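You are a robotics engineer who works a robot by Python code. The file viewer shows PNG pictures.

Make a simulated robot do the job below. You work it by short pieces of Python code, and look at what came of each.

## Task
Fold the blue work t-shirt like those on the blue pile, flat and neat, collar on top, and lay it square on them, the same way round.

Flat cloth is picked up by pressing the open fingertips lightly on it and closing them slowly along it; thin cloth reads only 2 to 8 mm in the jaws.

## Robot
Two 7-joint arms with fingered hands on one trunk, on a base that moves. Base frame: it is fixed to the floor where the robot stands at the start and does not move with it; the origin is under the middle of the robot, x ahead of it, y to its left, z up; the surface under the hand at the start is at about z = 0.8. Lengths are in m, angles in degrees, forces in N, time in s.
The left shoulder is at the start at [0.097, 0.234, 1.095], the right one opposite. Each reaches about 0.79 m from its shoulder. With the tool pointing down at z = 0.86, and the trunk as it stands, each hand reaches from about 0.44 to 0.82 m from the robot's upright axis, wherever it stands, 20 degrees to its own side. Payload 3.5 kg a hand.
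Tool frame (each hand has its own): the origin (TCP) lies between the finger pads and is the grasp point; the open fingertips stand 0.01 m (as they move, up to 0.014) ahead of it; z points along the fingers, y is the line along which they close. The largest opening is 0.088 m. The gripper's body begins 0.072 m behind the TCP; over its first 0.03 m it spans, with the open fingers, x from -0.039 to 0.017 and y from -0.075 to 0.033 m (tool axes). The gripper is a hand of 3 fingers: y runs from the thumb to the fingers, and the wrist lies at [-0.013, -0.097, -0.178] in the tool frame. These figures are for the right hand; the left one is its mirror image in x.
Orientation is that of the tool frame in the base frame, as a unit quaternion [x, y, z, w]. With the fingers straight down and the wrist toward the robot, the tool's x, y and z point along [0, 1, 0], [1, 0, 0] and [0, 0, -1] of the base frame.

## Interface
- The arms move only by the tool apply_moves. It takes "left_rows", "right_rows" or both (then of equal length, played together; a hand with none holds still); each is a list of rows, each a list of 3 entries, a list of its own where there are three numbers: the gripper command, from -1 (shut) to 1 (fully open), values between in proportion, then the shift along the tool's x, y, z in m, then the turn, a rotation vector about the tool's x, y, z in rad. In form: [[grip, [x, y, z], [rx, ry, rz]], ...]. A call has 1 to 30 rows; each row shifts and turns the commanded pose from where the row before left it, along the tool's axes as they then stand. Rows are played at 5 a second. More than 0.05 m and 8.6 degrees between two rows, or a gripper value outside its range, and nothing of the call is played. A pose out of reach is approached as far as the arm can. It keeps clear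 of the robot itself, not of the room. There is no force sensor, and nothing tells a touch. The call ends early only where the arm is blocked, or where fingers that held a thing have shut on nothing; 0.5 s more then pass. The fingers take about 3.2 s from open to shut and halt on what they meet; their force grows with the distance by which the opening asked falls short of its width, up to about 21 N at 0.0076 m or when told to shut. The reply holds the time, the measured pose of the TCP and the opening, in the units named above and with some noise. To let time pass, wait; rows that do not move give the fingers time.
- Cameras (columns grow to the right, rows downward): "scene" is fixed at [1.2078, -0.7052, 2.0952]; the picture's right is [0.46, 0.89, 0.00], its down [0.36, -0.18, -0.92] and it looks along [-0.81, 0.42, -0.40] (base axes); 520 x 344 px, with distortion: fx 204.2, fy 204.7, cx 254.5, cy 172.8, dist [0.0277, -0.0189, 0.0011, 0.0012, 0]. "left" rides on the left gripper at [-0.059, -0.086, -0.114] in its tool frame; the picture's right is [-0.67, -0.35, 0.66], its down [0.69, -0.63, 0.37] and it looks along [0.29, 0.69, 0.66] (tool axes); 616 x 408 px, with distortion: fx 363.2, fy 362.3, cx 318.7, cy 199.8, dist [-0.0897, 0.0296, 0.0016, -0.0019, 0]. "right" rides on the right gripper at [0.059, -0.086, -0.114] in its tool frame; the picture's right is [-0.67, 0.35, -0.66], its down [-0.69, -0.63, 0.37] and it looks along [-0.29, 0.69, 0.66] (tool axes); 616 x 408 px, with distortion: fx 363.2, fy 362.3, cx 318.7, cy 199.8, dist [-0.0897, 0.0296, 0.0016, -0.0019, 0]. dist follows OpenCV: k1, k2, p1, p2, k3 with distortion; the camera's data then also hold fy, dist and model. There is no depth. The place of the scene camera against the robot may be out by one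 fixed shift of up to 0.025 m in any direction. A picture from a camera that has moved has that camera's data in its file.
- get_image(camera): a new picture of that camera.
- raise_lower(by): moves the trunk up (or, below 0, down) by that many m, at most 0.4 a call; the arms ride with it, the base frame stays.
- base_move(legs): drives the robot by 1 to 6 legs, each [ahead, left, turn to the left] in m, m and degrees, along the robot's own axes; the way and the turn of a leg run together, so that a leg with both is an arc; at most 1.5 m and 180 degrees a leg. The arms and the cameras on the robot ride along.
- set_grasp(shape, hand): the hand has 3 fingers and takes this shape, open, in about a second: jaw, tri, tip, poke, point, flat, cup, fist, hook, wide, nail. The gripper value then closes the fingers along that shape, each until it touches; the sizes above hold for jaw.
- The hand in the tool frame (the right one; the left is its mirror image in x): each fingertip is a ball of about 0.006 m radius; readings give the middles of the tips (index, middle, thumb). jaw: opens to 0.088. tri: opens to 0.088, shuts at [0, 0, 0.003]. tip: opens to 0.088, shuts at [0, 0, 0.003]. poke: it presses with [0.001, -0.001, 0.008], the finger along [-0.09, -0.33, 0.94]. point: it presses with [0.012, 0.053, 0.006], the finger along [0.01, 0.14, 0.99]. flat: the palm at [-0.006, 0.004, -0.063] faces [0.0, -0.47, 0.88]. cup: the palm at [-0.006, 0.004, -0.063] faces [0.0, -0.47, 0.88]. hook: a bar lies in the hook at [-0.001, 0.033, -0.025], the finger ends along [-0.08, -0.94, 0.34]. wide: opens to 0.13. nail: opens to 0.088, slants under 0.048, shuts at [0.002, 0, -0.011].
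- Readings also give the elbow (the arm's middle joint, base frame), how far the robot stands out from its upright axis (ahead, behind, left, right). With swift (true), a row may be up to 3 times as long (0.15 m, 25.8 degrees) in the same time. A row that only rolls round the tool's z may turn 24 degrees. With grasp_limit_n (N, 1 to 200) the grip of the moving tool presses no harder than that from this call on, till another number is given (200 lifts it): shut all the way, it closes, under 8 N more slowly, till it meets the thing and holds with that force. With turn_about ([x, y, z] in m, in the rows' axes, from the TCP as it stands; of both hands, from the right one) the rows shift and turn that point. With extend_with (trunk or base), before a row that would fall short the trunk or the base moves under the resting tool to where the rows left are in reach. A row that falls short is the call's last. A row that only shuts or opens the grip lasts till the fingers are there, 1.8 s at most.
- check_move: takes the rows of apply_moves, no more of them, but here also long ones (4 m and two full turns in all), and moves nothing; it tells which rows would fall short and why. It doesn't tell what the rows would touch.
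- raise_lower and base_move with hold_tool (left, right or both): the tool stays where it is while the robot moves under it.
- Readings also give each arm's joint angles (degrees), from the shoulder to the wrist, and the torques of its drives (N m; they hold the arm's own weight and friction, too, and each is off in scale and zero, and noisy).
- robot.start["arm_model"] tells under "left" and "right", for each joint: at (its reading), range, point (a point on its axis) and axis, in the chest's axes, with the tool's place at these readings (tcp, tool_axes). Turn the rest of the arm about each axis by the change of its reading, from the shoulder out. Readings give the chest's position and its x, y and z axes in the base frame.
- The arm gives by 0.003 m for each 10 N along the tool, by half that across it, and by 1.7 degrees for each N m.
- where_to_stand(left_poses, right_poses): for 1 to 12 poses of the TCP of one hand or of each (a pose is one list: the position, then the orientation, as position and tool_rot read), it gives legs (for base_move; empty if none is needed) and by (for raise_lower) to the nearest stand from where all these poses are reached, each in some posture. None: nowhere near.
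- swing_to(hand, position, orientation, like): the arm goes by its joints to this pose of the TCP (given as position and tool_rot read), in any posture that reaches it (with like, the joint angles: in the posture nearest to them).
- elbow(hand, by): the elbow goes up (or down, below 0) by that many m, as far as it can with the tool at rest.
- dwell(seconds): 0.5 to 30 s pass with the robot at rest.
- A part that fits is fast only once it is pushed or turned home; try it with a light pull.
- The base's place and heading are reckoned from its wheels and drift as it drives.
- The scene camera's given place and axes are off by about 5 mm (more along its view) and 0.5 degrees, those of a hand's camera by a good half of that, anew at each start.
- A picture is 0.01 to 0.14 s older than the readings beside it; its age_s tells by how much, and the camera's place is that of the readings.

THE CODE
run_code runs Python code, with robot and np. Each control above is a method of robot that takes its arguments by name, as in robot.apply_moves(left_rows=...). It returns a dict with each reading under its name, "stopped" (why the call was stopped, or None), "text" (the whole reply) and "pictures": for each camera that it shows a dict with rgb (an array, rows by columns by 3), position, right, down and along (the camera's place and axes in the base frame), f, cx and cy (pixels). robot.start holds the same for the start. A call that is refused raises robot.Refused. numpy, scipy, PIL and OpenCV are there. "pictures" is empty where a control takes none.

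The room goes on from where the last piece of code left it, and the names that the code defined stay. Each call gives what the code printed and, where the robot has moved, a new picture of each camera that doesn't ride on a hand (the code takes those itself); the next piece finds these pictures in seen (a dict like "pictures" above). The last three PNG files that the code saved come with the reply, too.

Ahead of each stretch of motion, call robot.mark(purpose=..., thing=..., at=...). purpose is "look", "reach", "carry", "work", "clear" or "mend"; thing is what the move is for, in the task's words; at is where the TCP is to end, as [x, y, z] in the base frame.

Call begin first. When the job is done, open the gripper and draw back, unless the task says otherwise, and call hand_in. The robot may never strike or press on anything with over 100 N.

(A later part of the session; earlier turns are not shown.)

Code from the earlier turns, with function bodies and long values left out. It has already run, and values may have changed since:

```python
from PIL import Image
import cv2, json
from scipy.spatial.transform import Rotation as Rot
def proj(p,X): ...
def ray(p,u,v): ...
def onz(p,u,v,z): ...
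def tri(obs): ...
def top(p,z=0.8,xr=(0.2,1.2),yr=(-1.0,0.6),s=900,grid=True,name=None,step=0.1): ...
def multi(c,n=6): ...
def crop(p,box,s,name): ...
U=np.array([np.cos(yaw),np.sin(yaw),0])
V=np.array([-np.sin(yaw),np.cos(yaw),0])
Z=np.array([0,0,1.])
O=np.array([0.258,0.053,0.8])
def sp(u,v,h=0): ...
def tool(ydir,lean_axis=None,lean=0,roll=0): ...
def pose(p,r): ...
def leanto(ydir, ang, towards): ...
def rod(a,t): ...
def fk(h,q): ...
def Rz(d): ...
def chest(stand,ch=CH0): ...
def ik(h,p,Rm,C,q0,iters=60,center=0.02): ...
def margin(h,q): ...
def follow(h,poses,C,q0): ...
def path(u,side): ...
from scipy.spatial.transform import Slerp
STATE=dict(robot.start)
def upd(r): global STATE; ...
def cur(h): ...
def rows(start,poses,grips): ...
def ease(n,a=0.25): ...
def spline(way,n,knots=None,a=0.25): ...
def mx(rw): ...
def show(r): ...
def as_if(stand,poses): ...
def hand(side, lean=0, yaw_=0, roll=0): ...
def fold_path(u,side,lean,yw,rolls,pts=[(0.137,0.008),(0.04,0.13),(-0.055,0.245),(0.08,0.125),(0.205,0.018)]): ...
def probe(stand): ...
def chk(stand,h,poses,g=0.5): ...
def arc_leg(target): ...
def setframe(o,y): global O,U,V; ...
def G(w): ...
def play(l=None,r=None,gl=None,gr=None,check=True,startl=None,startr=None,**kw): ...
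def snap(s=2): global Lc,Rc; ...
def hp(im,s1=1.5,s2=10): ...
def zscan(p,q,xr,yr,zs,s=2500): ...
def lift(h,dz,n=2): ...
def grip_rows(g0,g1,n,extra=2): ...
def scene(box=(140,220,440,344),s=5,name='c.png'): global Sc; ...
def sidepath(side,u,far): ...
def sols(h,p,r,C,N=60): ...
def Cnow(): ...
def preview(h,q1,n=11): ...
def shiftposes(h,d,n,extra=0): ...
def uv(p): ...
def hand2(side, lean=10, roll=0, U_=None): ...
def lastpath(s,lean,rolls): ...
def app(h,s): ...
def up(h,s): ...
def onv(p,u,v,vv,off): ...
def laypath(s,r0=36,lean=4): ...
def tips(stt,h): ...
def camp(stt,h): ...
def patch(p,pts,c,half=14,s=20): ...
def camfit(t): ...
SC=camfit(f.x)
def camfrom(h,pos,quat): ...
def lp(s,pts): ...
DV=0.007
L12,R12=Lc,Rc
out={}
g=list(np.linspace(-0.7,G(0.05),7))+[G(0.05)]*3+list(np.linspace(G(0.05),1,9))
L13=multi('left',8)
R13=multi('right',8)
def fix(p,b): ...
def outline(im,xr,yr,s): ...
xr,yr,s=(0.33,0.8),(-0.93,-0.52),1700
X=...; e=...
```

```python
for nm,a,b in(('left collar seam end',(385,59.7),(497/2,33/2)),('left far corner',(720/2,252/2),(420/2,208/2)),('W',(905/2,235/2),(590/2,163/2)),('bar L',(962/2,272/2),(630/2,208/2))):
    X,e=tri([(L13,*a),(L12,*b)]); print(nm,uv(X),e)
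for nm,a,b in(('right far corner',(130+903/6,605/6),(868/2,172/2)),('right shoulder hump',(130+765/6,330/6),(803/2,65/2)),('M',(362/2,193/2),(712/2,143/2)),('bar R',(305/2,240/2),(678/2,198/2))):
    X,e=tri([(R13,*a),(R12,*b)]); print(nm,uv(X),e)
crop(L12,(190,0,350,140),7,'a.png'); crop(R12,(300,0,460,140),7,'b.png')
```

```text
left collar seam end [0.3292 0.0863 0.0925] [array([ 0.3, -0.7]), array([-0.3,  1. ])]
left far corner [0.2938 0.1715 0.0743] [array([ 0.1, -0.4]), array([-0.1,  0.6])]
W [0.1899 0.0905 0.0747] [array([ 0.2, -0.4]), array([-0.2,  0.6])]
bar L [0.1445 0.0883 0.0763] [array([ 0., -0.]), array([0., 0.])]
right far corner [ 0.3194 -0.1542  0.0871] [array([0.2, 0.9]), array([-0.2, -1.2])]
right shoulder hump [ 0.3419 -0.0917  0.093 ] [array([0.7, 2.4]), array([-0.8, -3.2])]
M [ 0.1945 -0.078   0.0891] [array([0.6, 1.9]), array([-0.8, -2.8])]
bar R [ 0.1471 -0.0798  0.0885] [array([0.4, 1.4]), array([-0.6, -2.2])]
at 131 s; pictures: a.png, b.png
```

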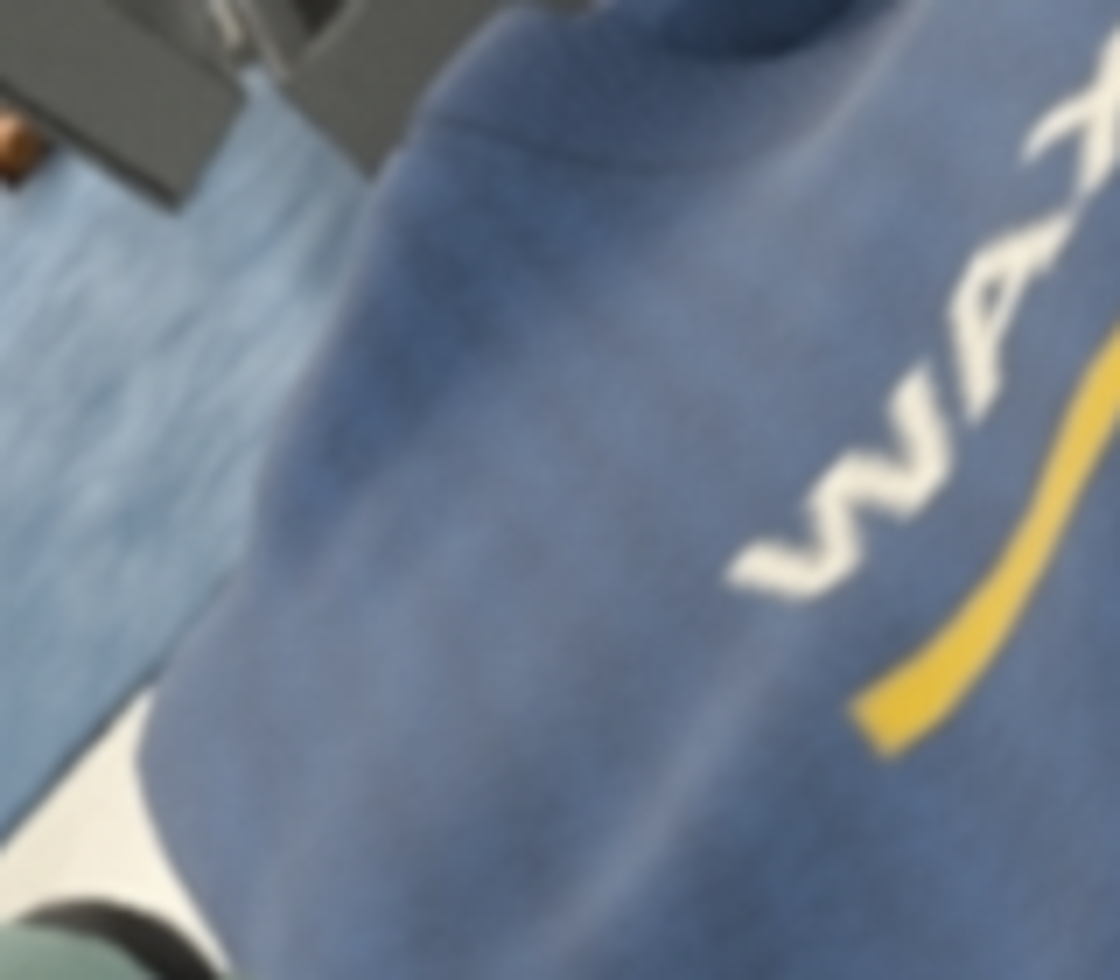

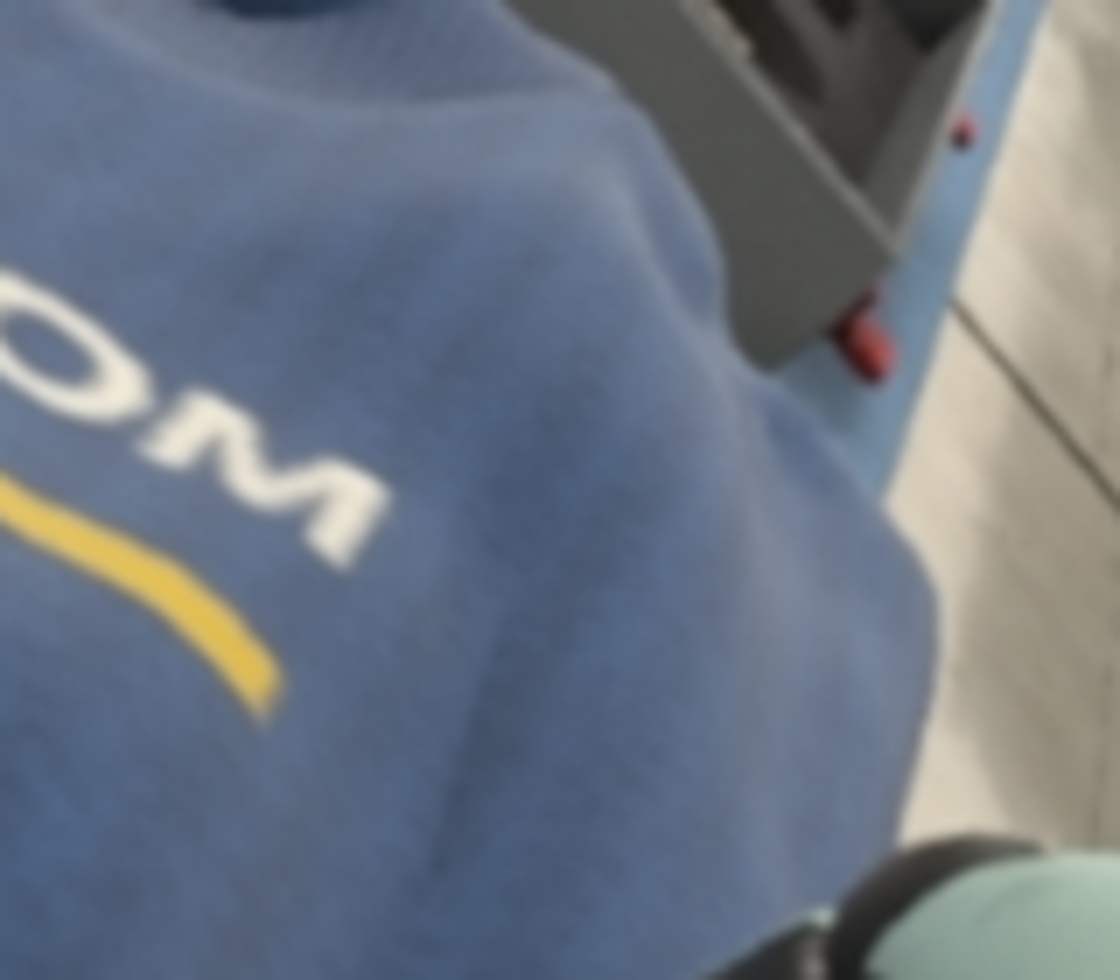

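```python
for nm,a,b in(('pile top shirt, right near corner',(140/2,542/2),(545/2,730/2)),('pile bottom, right near corner',(100/2,569/2),(428/2,772/2))):
    X,e=tri([(R13,*a),(R12,*b)]); print(nm,uv(X),e)
X,e=tri([(L13,1100/2,565/2),(L12,812/2,715/2)]); print('pile bottom left',uv(X),e)
crop(L13,(490,190,616,300),8,'a.png'); crop(R13,(0,190,126,300),8,'b.png')
hl=(sp(-0.01,0.15,0.22),hand2(1,3,25))
ql,e,_=ik('left',hl[0],hl[1].as_matrix(),Cnow(),[70,60,-40,130,80,-110,110],center=0); print(ql.round(0),e); preview('left',ql)
pts=[(-0.03,0.10,42),(0.03,0.07,42),(0.2,0.27,45),(0.39,0.43,62),(0.35,0.36,55),(0.19,0.2,35),(0.085,0.118,22),(0.035,0.079,15)]
for h,s,q0 in(('left',1,ql),('right',-1,STATE['right_joint angles'])):
    o=follow(h,lp(s,pts),Cnow(),np.array(q0,float)); print(h)
    for a in o: print('   ',a[0].round(0),round(float(a[1]),3),a[2][3].round(2))
print(robot.check_move(right_rows=rows(cur('right'),lp(-1,pts),0))['text'])
```

```text
pile top shirt, right near corner [ 0.005  -0.1277  0.0546] [array([-0.5,  0.9]), array([ 0.5, -1.8])]
pile bottom, right near corner [-0.0032 -0.1227  0.0161] [array([-0.5,  0.7]), array([ 0.5, -1.4])]
pile bottom left [ 0.0187  0.1412 -0.0002] [array([0.4, 0.8]), array([-0.4, -1.5])]
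[  69.   64.  -35.  144.   88. -135.  133.] 0.05960526318732406
  tcp [ 0.39 -0.52  1.08] cam [ 0.3  -0.57  1.2 ] wr [ 0.29 -0.5   1.26] el [ 0.19 -0.23  1.24]
  tcp [ 0.35 -0.61  1.08] cam [ 0.29 -0.6   1.22] wr [ 0.29 -0.51  1.25] el [ 0.21 -0.23  1.23]
  tcp [ 0.31 -0.68  1.12] cam [ 0.3  -0.61  1.25] wr [ 0.29 -0.52  1.23] el [ 0.22 -0.24  1.22]
  tcp [ 0.29 -0.72  1.18] cam [ 0.33 -0.6   1.26] wr [ 0.29 -0.53  1.22] el [ 0.23 -0.24  1.2 ]
  tcp [ 0.31 -0.73  1.23] cam [ 0.36 -0.59  1.23] wr [ 0.29 -0.53  1.21] el [ 0.25 -0.25  1.19]
  tcp [ 0.36 -0.71  1.26] cam [ 0.37 -0.58  1.18] wr [ 0.28 -0.54  1.19] el [ 0.26 -0.25  1.17]
  tcp [ 0.41 -0.68  1.24] cam [ 0.35 -0.59  1.14] wr [ 0.28 -0.54  1.18] el [ 0.27 -0.25  1.15]
  tcp [ 0.45 -0.65  1.19] cam [ 0.32 -0.6   1.11] wr [ 0.28 -0.54  1.17] el [ 0.27 -0.26  1.12]
  tcp [ 0.46 -0.61  1.12] cam [ 0.3  -0.61  1.1 ] wr [ 0.27 -0.54  1.16] el [ 0.27 -0.26  1.1 ]
  tcp [ 0.44 -0.58  1.06] cam [ 0.3  -0.61  1.1 ] wr [ 0.27 -0.54  1.15] el [ 0.28 -0.26  1.08]
  tcp [ 0.42 -0.55  1.02] cam [ 0.3  -0.61  1.09] wr [ 0.26 -0.53  1.15] el [ 0.27 -0.26  1.05]
left
    [ 16.  32. -41. 144.  -7. -94.  81.] 0.052 [ 0.09 -0.32  0.82]
    [ 21.  33. -38. 137.  -6. -83.  82.] 0.0 [ 0.12 -0.32  0.83]
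    [ 60.  29. -18. 113.  27. -90.  67.] 0.0 [ 0.29 -0.39  0.93]
    [ 96.  27. -26.  48.   8. -36.  56.] 0.0 [ 0.35 -0.46  1.1 ]
    [ 83.  29. -23.  70.  15. -53.  58.] 0.0 [ 0.34 -0.43  1.04]
    [ 55.  28. -19. 112.  32. -94.  69.] 0.0 [ 0.28 -0.39  0.91]
    [  40.   23.  -19.  129.   40. -115.   76.] 0.0 [ 0.21 -0.39  0.85]
    [  33.   20.  -20.  135.   43. -123.   79.] 0.0 [ 0.17 -0.39  0.82]
right
    [ 20.  29. -46. 144.  -7. -98.  82.] 0.032 [ 0.05 -1.05  0.81]
    [ 25.  31. -42. 135.  -7. -87.  84.] 0.0 [ 0.07 -1.06  0.82]
    [ 62.  26. -20. 111.  25. -91.  68.] 0.0 [ 0.25 -1.02  0.93]
    [ 98.  24. -28.  44.   5. -36.  60.] 0.0 [ 0.31 -0.95  1.11]
    [ 85.  27. -25.  67.  13. -53.  61.] 0.0 [ 0.3  -0.99  1.04]
    [ 57.  24. -21. 110.  29. -95.  70.] 0.0 [ 0.23 -1.02  0.91]
    [  42.   18.  -22.  127.   37. -116.   76.] 0.0 [ 0.17 -1.    0.84]
    [  34.   15.  -23.  133.   40. -124.   79.] 0.0 [ 0.13 -0.99  0.82]
right hand would fall short: row 1, 2, 3 (row 1: joint 4, 6 at its end (1 is at the shoulder); short by 0.141 m and 29.0 degrees; another posture of the arm reaches the last pose; with extend_with the robot looks for a place from which the rows are in reach)
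right fingertips at the last pose, as now bent (base frame): [[0.452, -0.828, 0.89], [0.453, -0.843, 0.889], [0.356, -0.825, 0.866]]
at 131 s; pictures: scene, a.png, b.png
```

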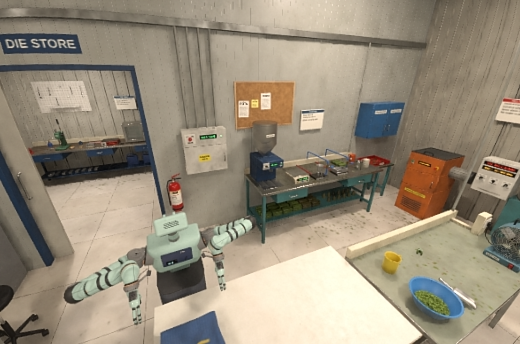

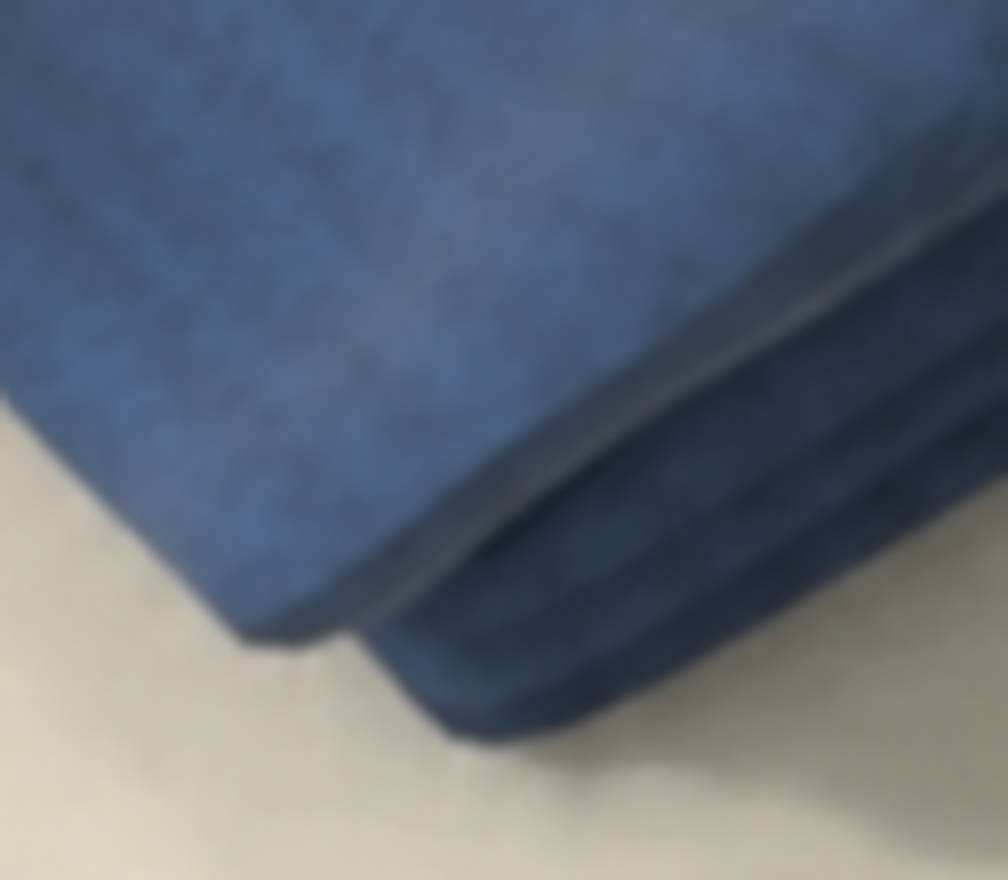

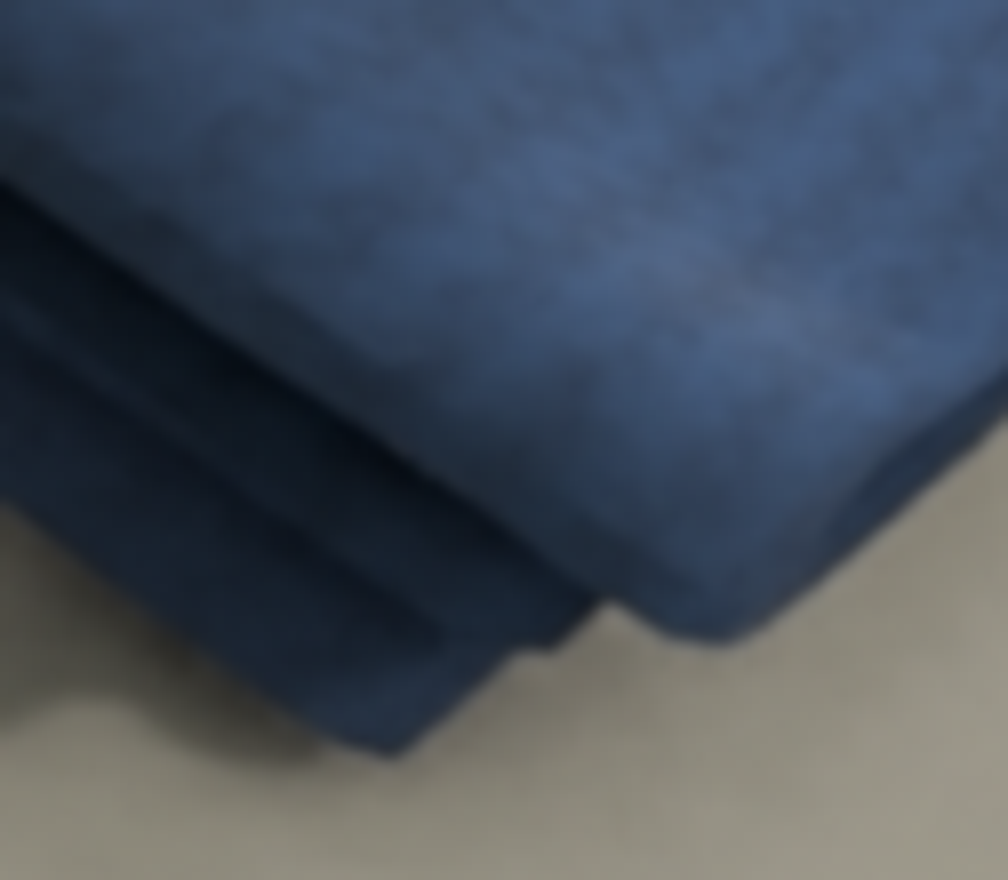

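```python
def hand3(s,lean,roll,yw): return Rot.from_euler('z',-s*yw,degrees=True)*hand2(s,lean,roll)   # yw>0: fingers point inward
b=STATE['robot x, y, heading']
for back in (0.08,0.15,0.22):
    stand=(b[0]-back*U[0],b[1]-back*U[1],b[2])
    for roll,yw in ((25,0),(35,0),(45,0),(35,20),(45,20),(45,35),(35,-15)):
        res=[]
        for h,s in(('left',1),('right',-1)):
            ps=[(sp(-0.02,s*0.13,0.16),hand3(s,0,roll*0.6,yw*0.6)),(sp(-0.02,s*0.117,0.085),hand3(s,0,roll,yw)),(sp(0.03,s*0.112,0.07),hand3(s,0,roll,yw))]
            res.append(chk(stand,h,ps))
        print(back,roll,yw,res)
```

```text
0.08 25 0 [('2, 3', 'joint 5 at its end (1 is at the ', '0.055'), 'every row is in reach']
0.08 35 0 [('2, 3', 'joint 3, 5 at its end (1 is at t', '0.078'), 'every row is in reach']
0.08 45 0 [('1, 2, 3', 'joint 5 at its end (1 is at the ', '0.033'), 'every row is in reach']
0.08 35 20 [('1, 2, 3', 'joint 5 at its end (1 is at the ', '0.013'), 'every row is in reach']
0.08 45 20 [('1, 2, 3', 'joint 5 at its end (1 is at the ', '0.035'), 'every row is in reach']
0.08 45 35 [('1, 2, 3', 'joint 5 at its end (1 is at the ', '0.026'), 'every row is in reach']
0.08 35 -15 [('3', 'joint 3, 5 at its end (1 is at t', '0.036'), 'every row is in reach']
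0.15 25 0 [('2, 3', 'joint 5 at its end (1 is at the ', '0.042'), 'every row is in reach']
0.15 35 0 [('2, 3', 'joint 5 at its end (1 is at the ', '0.071'), 'every row is in reach']
0.15 45 0 [('1, 2, 3', 'joint 5 at its end (1 is at the ', '0.03'), 'every row is in reach']
0.15 35 20 [('2, 3', 'joint 5 at its end (1 is at the ', '0.074'), 'every row is in reach']
0.15 45 20 [('1, 2, 3', 'joint 5 at its end (1 is at the ', '0.031'), 'every row is in reach']
0.15 45 35 [('1, 2, 3', 'joint 5 at its end (1 is at the ', '0.012'), 'every row is in reach']
0.15 35 -15 [('2', 'joint 3, 5 at its end (1 is at t', '0.01'), 'every row is in reach']
0.22 25 0 [('2, 3', 'joint 5 at its end (1 is at the ', '0.023'), 'every row is in reach']
0.22 35 0 [('2, 3', 'joint 5 at its end (1 is at the ', '0.056'), 'every row is in reach']
0.22 45 0 [('1, 2, 3', 'joint 5 at its end (1 is at the ', '0.006'), 'every row is in reach']
0.22 35 20 [('2, 3', 'joint 5 at its end (1 is at the ', '0.058'), 'every row is in reach']
0.22 45 20 [('1, 2, 3', 'joint 5 at its end (1 is at the ', '0.015'), 'every row is in reach']
0.22 45 35 ['every row is in reach', 'every row is in reach']
0.22 35 -15 ['every row is in reach', 'every row is in reach']
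at 131 s; pictures: scene
```

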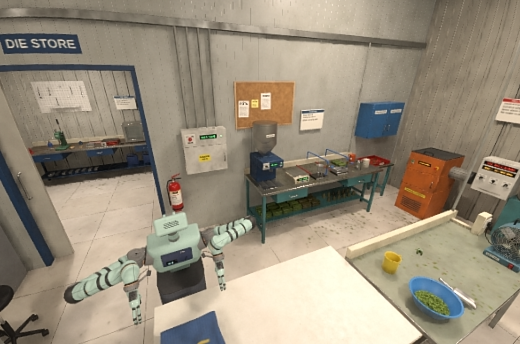

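```python
robot.mark(purpose='mend',thing='blue work t-shirt, take the fold again to uncurl the collar',at=[float(a) for a in sp(0.03,0.117,0.07)])
r=upd(robot.base_move(legs=[[-0.125,0.0,0.0]])); show(r)
hl=(sp(-0.03,0.14,0.19),hand2(1,0,22))
ql,e,_=ik('left',hl[0],hl[1].as_matrix(),Cnow(),[70,60,-45,125,70,-105,105],center=0); print(ql.round(0),e); preview('left',ql)
```

```text
stopped None t 133.0 base [-0.1948, -0.6723, -4.9] chest [-0.1539, -0.676, 1.0896]
left [0.2715, -0.5075, 1.0803] [0.737, 0.676, 0.0, 0.002] w 0.0864 q [125.5, 89.7, -82.1, 132.0, -120.3, 93.9, -136.0] tq [7.03, -0.86, 4.79, -4.25, -0.21, -0.13, -0.1] elb [0.071, -0.218, 1.236]
right [0.2402, -0.9056, 1.0808] [0.735, 0.678, -0.001, 0.001] w 0.0859 q [91.1, 76.7, -39.0, 129.6, 124.0, -122.7, 113.6] tq [9.6, 2.23, 3.28, -1.89, -0.25, -0.14, 0.07] elb [0.05, -1.162, 1.158]
[  73.   59.  -46.  130.   68. -112.  111.] 4.8263797242518684e-09
  tcp [ 0.27 -0.51  1.08] cam [ 0.18 -0.56  1.2 ] wr [ 0.17 -0.49  1.26] el [ 0.07 -0.22  1.24]
  tcp [ 0.24 -0.59  1.08] cam [ 0.18 -0.59  1.22] wr [ 0.18 -0.5   1.25] el [ 0.09 -0.23  1.23]
  tcp [ 0.2  -0.66  1.1 ] cam [ 0.19 -0.6   1.25] wr [ 0.18 -0.51  1.23] el [ 0.1  -0.23  1.22]
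  tcp [ 0.19 -0.71  1.16] cam [ 0.23 -0.6   1.26] wr [ 0.19 -0.52  1.22] el [ 0.12 -0.24  1.21]
  tcp [ 0.21 -0.73  1.21] cam [ 0.26 -0.58  1.23] wr [ 0.19 -0.53  1.2 ] el [ 0.13 -0.25  1.19]
  tcp [ 0.26 -0.72  1.24] cam [ 0.28 -0.58  1.19] wr [ 0.2  -0.53  1.19] el [ 0.14 -0.25  1.17]
  tcp [ 0.31 -0.7   1.23] cam [ 0.28 -0.58  1.14] wr [ 0.2  -0.54  1.17] el [ 0.15 -0.26  1.15]
  tcp [ 0.36 -0.67  1.18] cam [ 0.26 -0.59  1.1 ] wr [ 0.2  -0.54  1.16] el [ 0.16 -0.26  1.13]
  tcp [ 0.38 -0.63  1.12] cam [ 0.24 -0.61  1.08] wr [ 0.2  -0.55  1.15] el [ 0.17 -0.27  1.1 ]
  tcp [ 0.38 -0.6   1.05] cam [ 0.23 -0.62  1.07] wr [ 0.2  -0.55  1.13] el [ 0.17 -0.27  1.08]
  tcp [ 0.36 -0.58  0.99] cam [ 0.23 -0.62  1.06] wr [ 0.21 -0.55  1.12] el [ 0.17 -0.27  1.05]
at 133 s; pictures: scene
```

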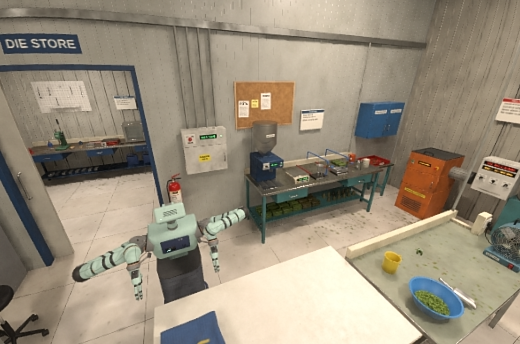

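```python
L14=multi('left',4); R14=multi('right',4)
r=upd(robot.swing_to(hand='left',position=[float(a) for a in hl[0]],orientation=[float(a) for a in hl[1].as_quat()],like=[float(a) for a in ql])); show(r)
L15=multi('left',4)
n=13; RO=46
l=spline([cur('left'),(sp(-0.035,0.112,0.09),hand2(1,0,RO))],n,a=0.4)
r=spline([cur('right'),(sp(-0.07,-0.135,0.16),hand2(-1,0,28)),(sp(-0.035,-0.105,0.09),hand2(-1,0,RO))],n,a=0.4)
g=list(np.linspace(1,G(0.046),n))
play(l,r,g,g); print(STATE['left_fingertips'],STATE['right_fingertips']); snap(); L16,R16=Lc,Rc
crop(L15,(0,0,616,408),2,'c.png')
```

```text
stopped None t 137.0 base [-0.1947, -0.6723, -4.9] chest [-0.1516, -0.6765, 1.0899]
left [0.3594, -0.5752, 0.9901] [0.722, 0.665, 0.129, 0.139] w 0.0864 q [72.3, 59.2, -45.3, 131.2, 69.3, -114.5, 112.4] tq [10.75, 3.98, 6.07, 0.05, -0.27, 0.04, -0.08] elb [0.17, -0.273, 1.047]
right [0.2425, -0.906, 1.0795] [0.735, 0.678, -0.002, 0.0] w 0.0859 q [90.9, 76.7, -39.0, 129.6, 124.0, -122.7, 113.6] tq [10.18, 2.38, 3.9, -1.9, -0.18, -0.21, 0.07] elb [0.05, -1.162, 1.158]
{'left_rows': (np.float64(0.0112), np.float64(2.6)), 'right_rows': (np.float64(0.0257), np.float64(5.0))}
stopped None t 140.8 base [-0.1947, -0.6723, -4.9] chest [-0.1511, -0.6762, 1.0888]
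left [0.3547, -0.6027, 0.8895] [0.675, 0.626, 0.266, 0.288] w 0.0458 q [56.9, 50.1, -66.8, 129.4, 9.5, -106.7, 121.9] tq [9.14, 3.53, 5.45, 3.91, -0.29, -0.09, -0.07] elb [0.144, -0.288, 0.951]
right [0.3353, -0.819, 0.8904] [0.676, 0.625, 0.264, 0.288] w 0.0458 q [62.8, 48.7, -72.3, 128.4, 12.9, -110.1, 126.5] tq [10.77, 3.02, 4.41, 2.67, -0.37, -0.32, 0.12] elb [0.091, -1.099, 0.966]
["left joints allow a turn about the tool's z of: [130.0, -90.0]", "right joints allow a turn about the tool's z of: [90.0, -130.0]"]
[[-0.0049, 0.0291, 0.0038], [0.0091, 0.0292, 0.0039], [-0.0004, -0.0295, 0.0032]] [[0.0049, 0.0291, 0.0045], [-0.0082, 0.0286, 0.0028], [-0.0001, -0.0306, 0.0025]]
at 141 s; pictures: scene, a.png, b.png, c.png
```

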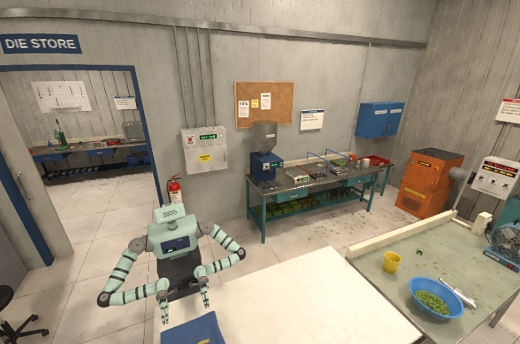

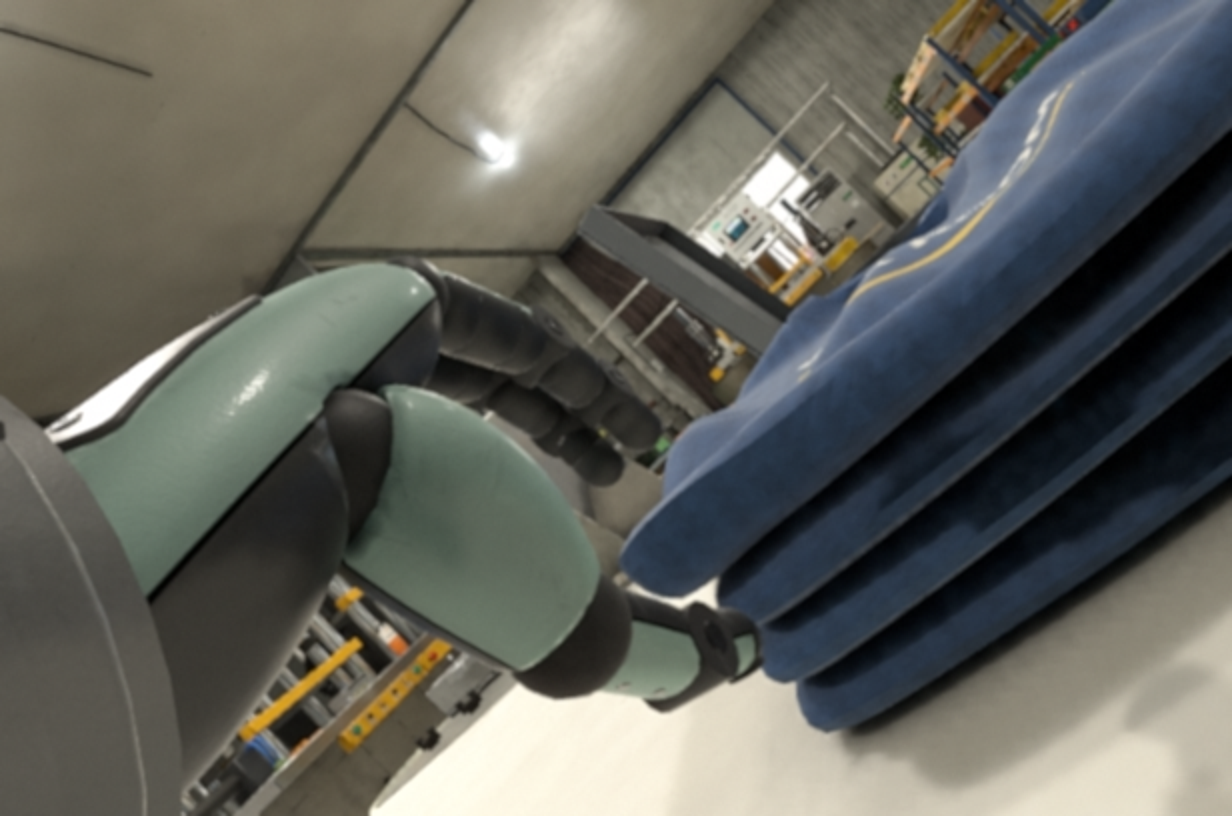

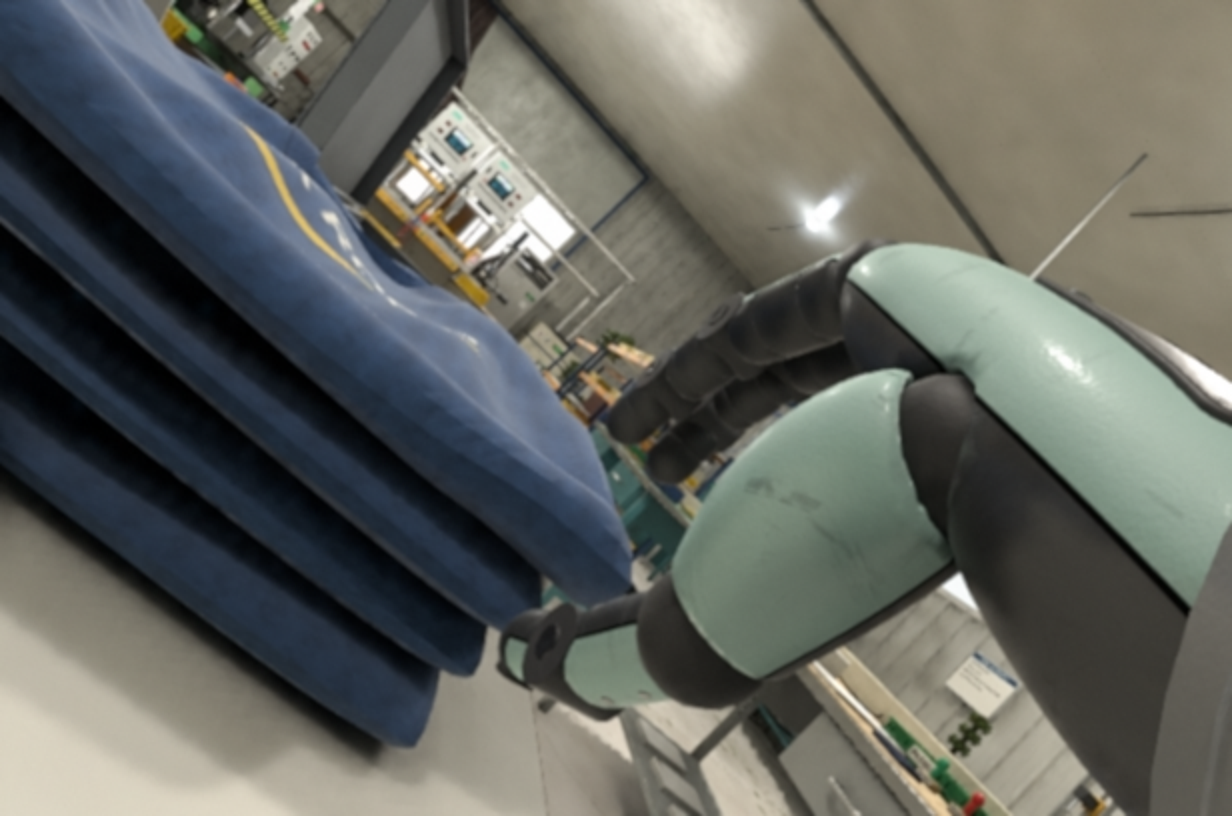

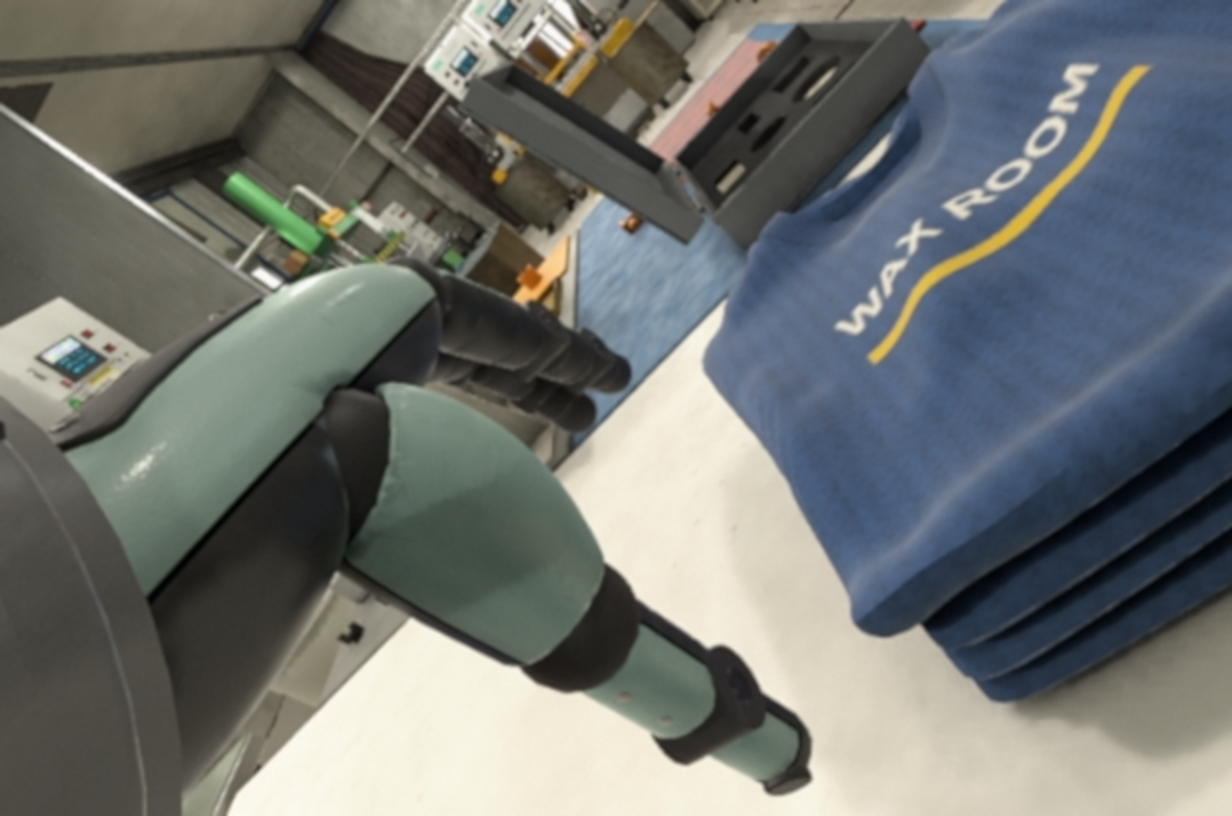

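```python
def front(p,u,vr=(-0.18,0.18),hr=(-0.01,0.13),s=3800):
    H=int((hr[1]-hr[0])*s);W=int((vr[1]-vr[0])*s)
    hh=hr[1]-(np.arange(H)+.5)/s; vv=vr[1]-(np.arange(W)+.5)/s
    X=O+u*U+hh[:,None,None]*Z+vv[None,:,None]*V
    q=proj(p,X).astype(np.float32); im=cv2.remap((255*np.clip(p['rgb']/170.,0,1)**0.7).astype(np.uint8),q[...,0],q[...,1],cv2.INTER_CUBIC); ov=im.copy()
    for x in np.arange(0,hr[1],0.02):
        r=int((hr[1]-x)*s); cv2.line(ov,(0,r),(W,r),(255,0,0),1); cv2.putText(ov,f'{x:.2f}',(2,r-2),0,0.5,(255,0,0),2)
    for y in np.arange(-0.15,0.16,0.05):
        c=int((vr[1]-y)*s); cv2.line(ov,(c,0),(c,H),(255,0,0),1); cv2.putText(ov,f'{y:.2f}',(c+2,14),0,0.5,(255,0,0),2)
    return cv2.addWeighted(im,.5,ov,.5,0)
Image.fromarray(np.vstack([front(fix(L16,(1.5,2)),0.008),front(fix(R16,(-2.5,7)),0.008)])).save('a.png')
for nm,a,b in(('my fold left corner',(625,565),(860,625)),('pile top left corner',(722,598),(925,628)),('bottom left',(825,728),(1003,700))):
    X,e=tri([(fix(L16,(1.5,2)),a[0]/2,a[1]/2),(fix(L15,(1.5,2)),b[0]/2,b[1]/2)]); print(nm,uv(X),e)
crop(L15,(360,10,500,150),7,'b.png')
```

```text
my fold left corner [0.0175 0.1495 0.0822] [array([-0.7,  0.9]), array([ 0.5, -0.9])]
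pile top left corner [0.0241 0.1383 0.0547] [array([-1.1,  1.4]), array([ 0.7, -1.3])]
bottom left [0.0157 0.1399 0.009 ] [array([-0.4,  0.5]), array([ 0.2, -0.4])]
at 141 s; pictures: a.png, b.png
```

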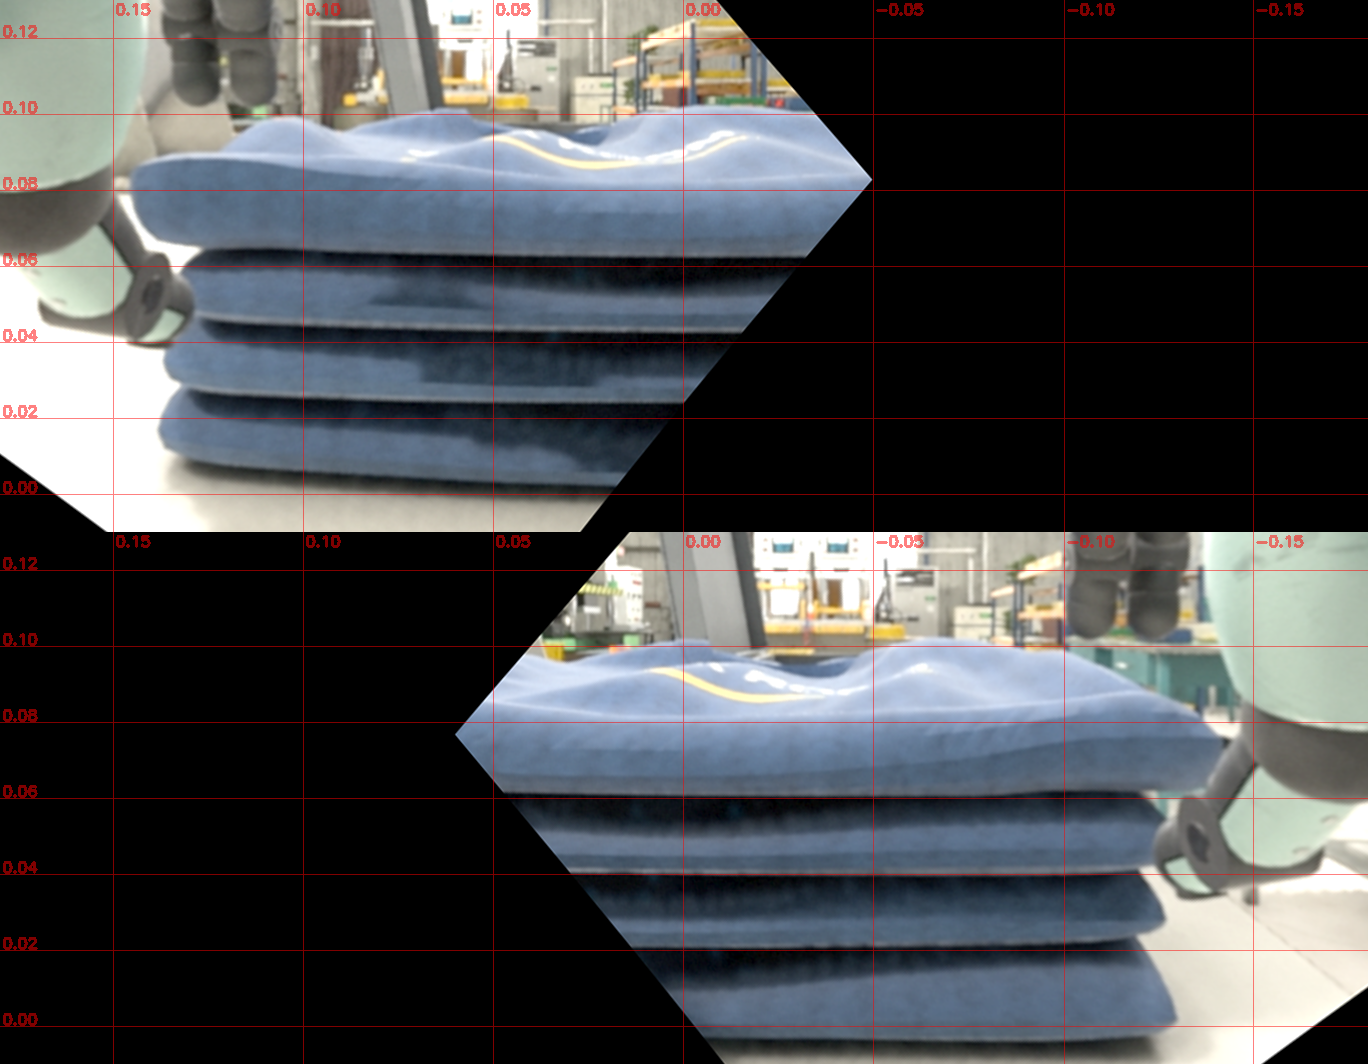

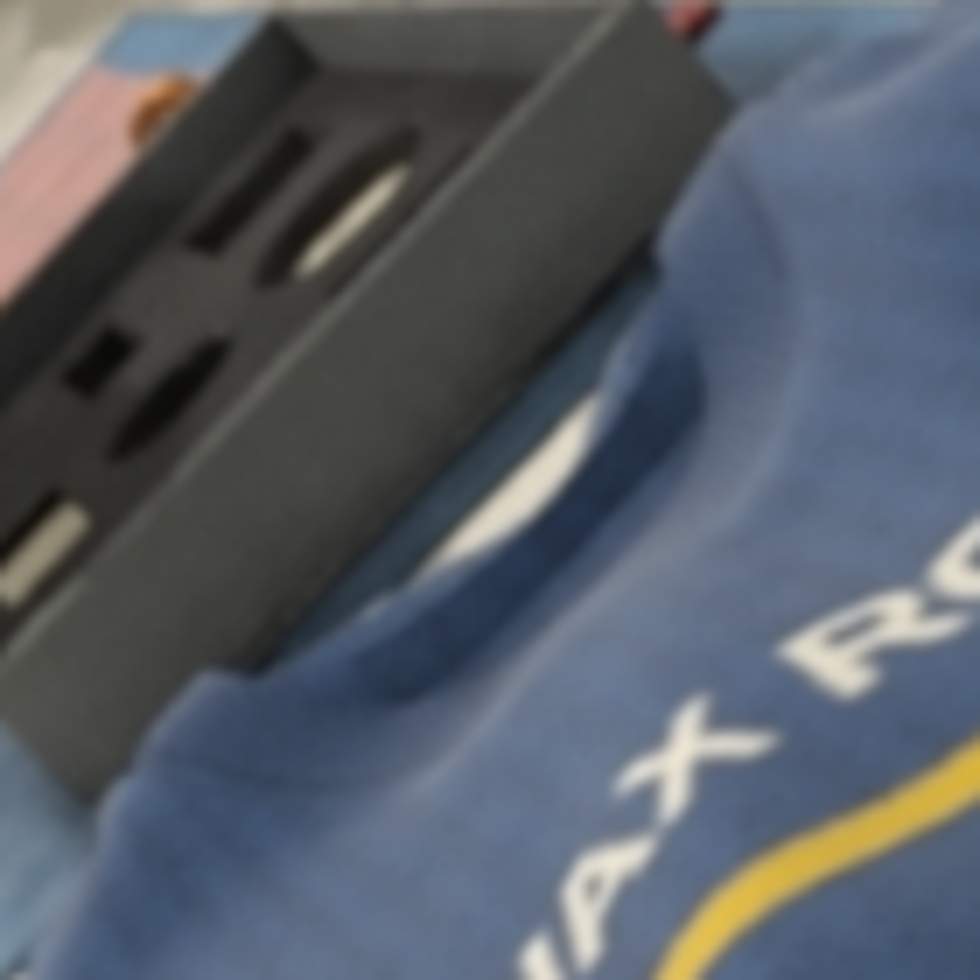

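```python
def topuv(p,h,ur,vr,s=3000):
    H=int((ur[1]-ur[0])*s);W=int((vr[1]-vr[0])*s)
    uu=ur[1]-(np.arange(H)+.5)/s; vv=vr[1]-(np.arange(W)+.5)/s
    X=O+h*Z+uu[:,None,None]*U+vv[None,:,None]*V
    q=proj(p,X).astype(np.float32); im=cv2.remap((255*np.clip(p['rgb']/190.,0,1)**0.7).astype(np.uint8),q[...,0],q[...,1],cv2.INTER_CUBIC); ov=im.copy()
    st_=0.02 if ur[1]-ur[0]<0.2 else 0.05
    for x in np.arange(np.ceil(ur[0]/st_)*st_,ur[1],st_):
        r=int((ur[1]-x)*s); cv2.line(ov,(0,r),(W,r),(255,0,0),1); cv2.putText(ov,f'{x:.2f}',(2,r-2),0,0.5,(255,0,0),2)
    for y in np.arange(-0.2,0.21,0.05):
        c=int((vr[1]-y)*s); cv2.line(ov,(c,0),(c,H),(255,0,0),1); cv2.putText(ov,f'{y:.2f}',(c+2,14),0,0.5,(255,0,0),2)
    return cv2.addWeighted(im,.55,ov,.45,0)
BL,BR=(1.5,2),(-2.5,7)
ims=[topuv(p,0.07,(-0.04,0.08),(-0.19,0.19)) for p in(fix(L14,BL),fix(R14,BR),fix(L13,BL),fix(R13,BR))]
Image.fromarray(np.vstack(ims)).save('a.png')
for nm,a,b in(('right corner',(630,580),None),):
    print((proj(fix(R14,BR),sp(0.005,-0.142,0.075))*2).round(0))
crop(R14,(0,0,308,204),4,'b.png')
```

```text
[372. 352.]
at 141 s; pictures: a.png, b.png
```

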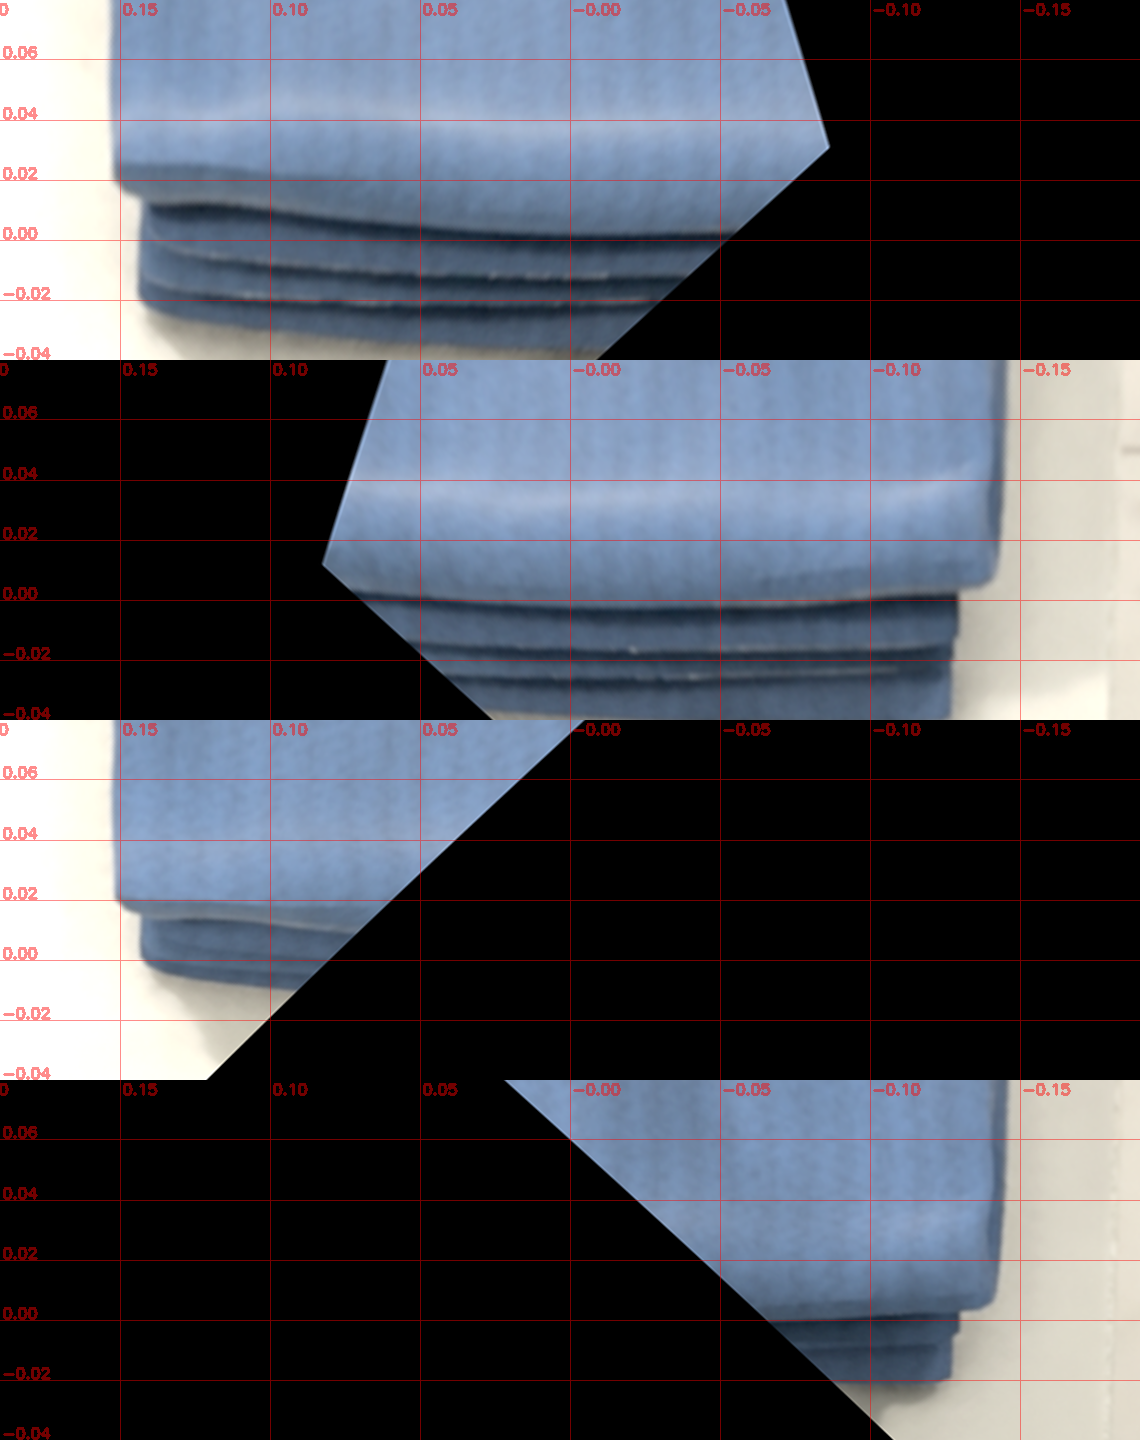

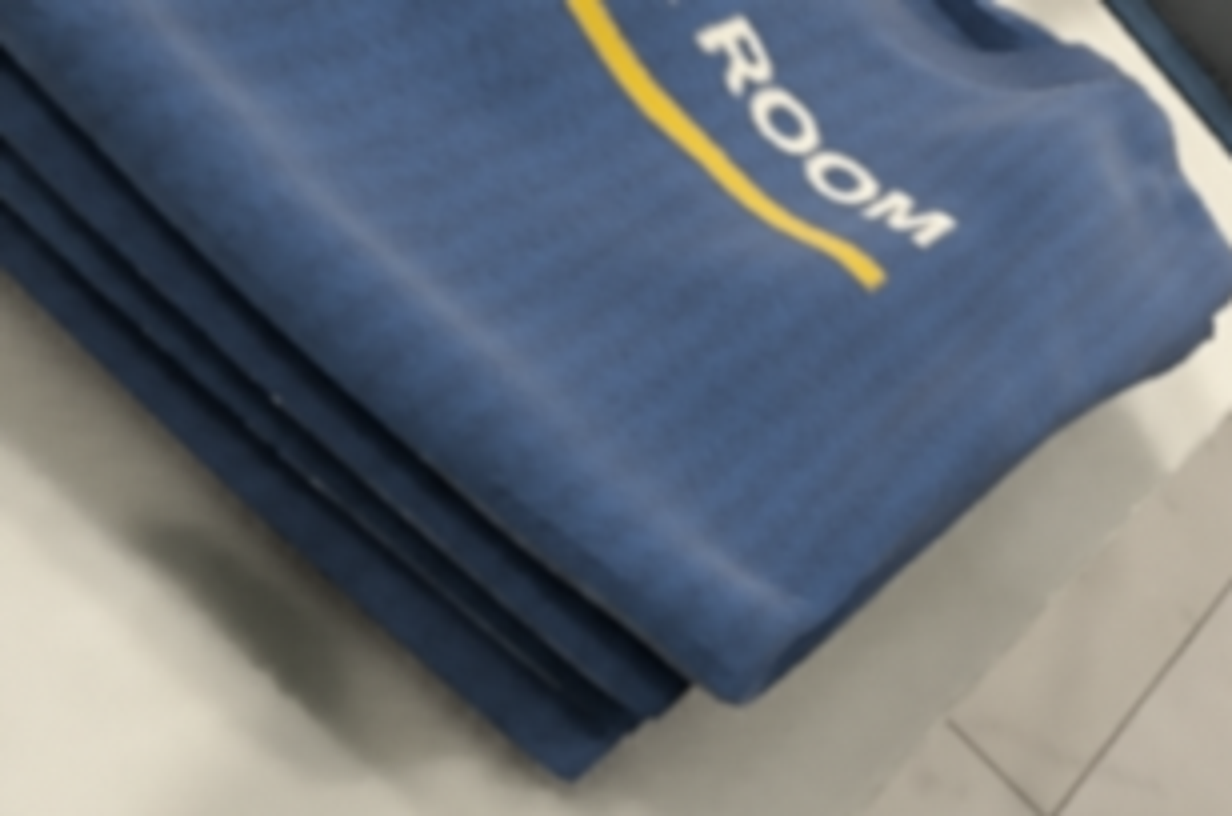

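```python
RO=54; UE={'left':0.012,'right':0.002}; VP={'left':0.121,'right':-0.113}; SG={'left':1,'right':-1}
def by_thumb(h,u,hh):
    r=hand2(SG[h],0,RO); return (sp(u,VP[h],hh)-r.apply(STATE[h+'_fingertips'][2]),r)
out={}
for h in('left','right'):
    out[h]=spline([cur(h),by_thumb(h,UE[h]-0.018,0.0655),by_thumb(h,UE[h]+0.001,0.0655),by_thumb(h,UE[h]+0.016,0.0668)],13,a=0.35)
robot.mark(purpose='mend',thing='blue work t-shirt, take the fold again to uncurl the collar',at=[float(a) for a in out['left'][-1][0]])
play(out['left'],out['right'],G(0.046),G(0.046)); print(STATE['left_fingertips'],STATE['right_fingertips'])
for h in('left','right'): print(h,[uv(t).tolist() for t in tips(STATE,h)])
snap()
```

```text
{'left_rows': (np.float64(0.0083), np.float64(1.4)), 'right_rows': (np.float64(0.0086), np.float64(1.4))}
stopped None t 143.8 base [-0.1947, -0.6723, -4.9] chest [-0.151, -0.6762, 1.0896]
left [0.4314, -0.5991, 0.8934] [0.655, 0.605, 0.308, 0.334] w 0.0458 q [63.5, 50.7, -71.5, 113.9, -2.1, -92.4, 126.3] tq [10.77, 3.79, 6.22, 2.88, -0.3, -0.11, -0.07] elb [0.162, -0.296, 0.976]
right [0.4039, -0.8321, 0.8927] [0.655, 0.604, 0.309, 0.334] w 0.046 q [67.7, 48.5, -76.4, 113.8, 0.7, -96.8, 129.9] tq [12.23, 3.45, 5.07, 1.97, -0.42, -0.45, 0.11] elb [0.105, -1.093, 0.984]
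["left joints allow a turn about the tool's z of: [260.0, -100.0]", "right joints allow a turn about the tool's z of: [100.0, -230.0]"]
[[-0.0049, 0.0291, 0.0038], [0.0091, 0.0292, 0.0039], [-0.0004, -0.0295, 0.0032]] [[0.0049, 0.0291, 0.0045], [-0.0082, 0.0286, 0.0028], [-0.0001, -0.0306, 0.0025]]
left [[0.063, 0.1168, 0.1147], [0.0631, 0.1308, 0.1147], [0.028, 0.1213, 0.0677]]
right [[0.0548, -0.1079, 0.1136], [0.0531, -0.121, 0.1142], [0.0181, -0.1128, 0.0664]]
at 147 s; pictures: scene, a.png, b.png
```

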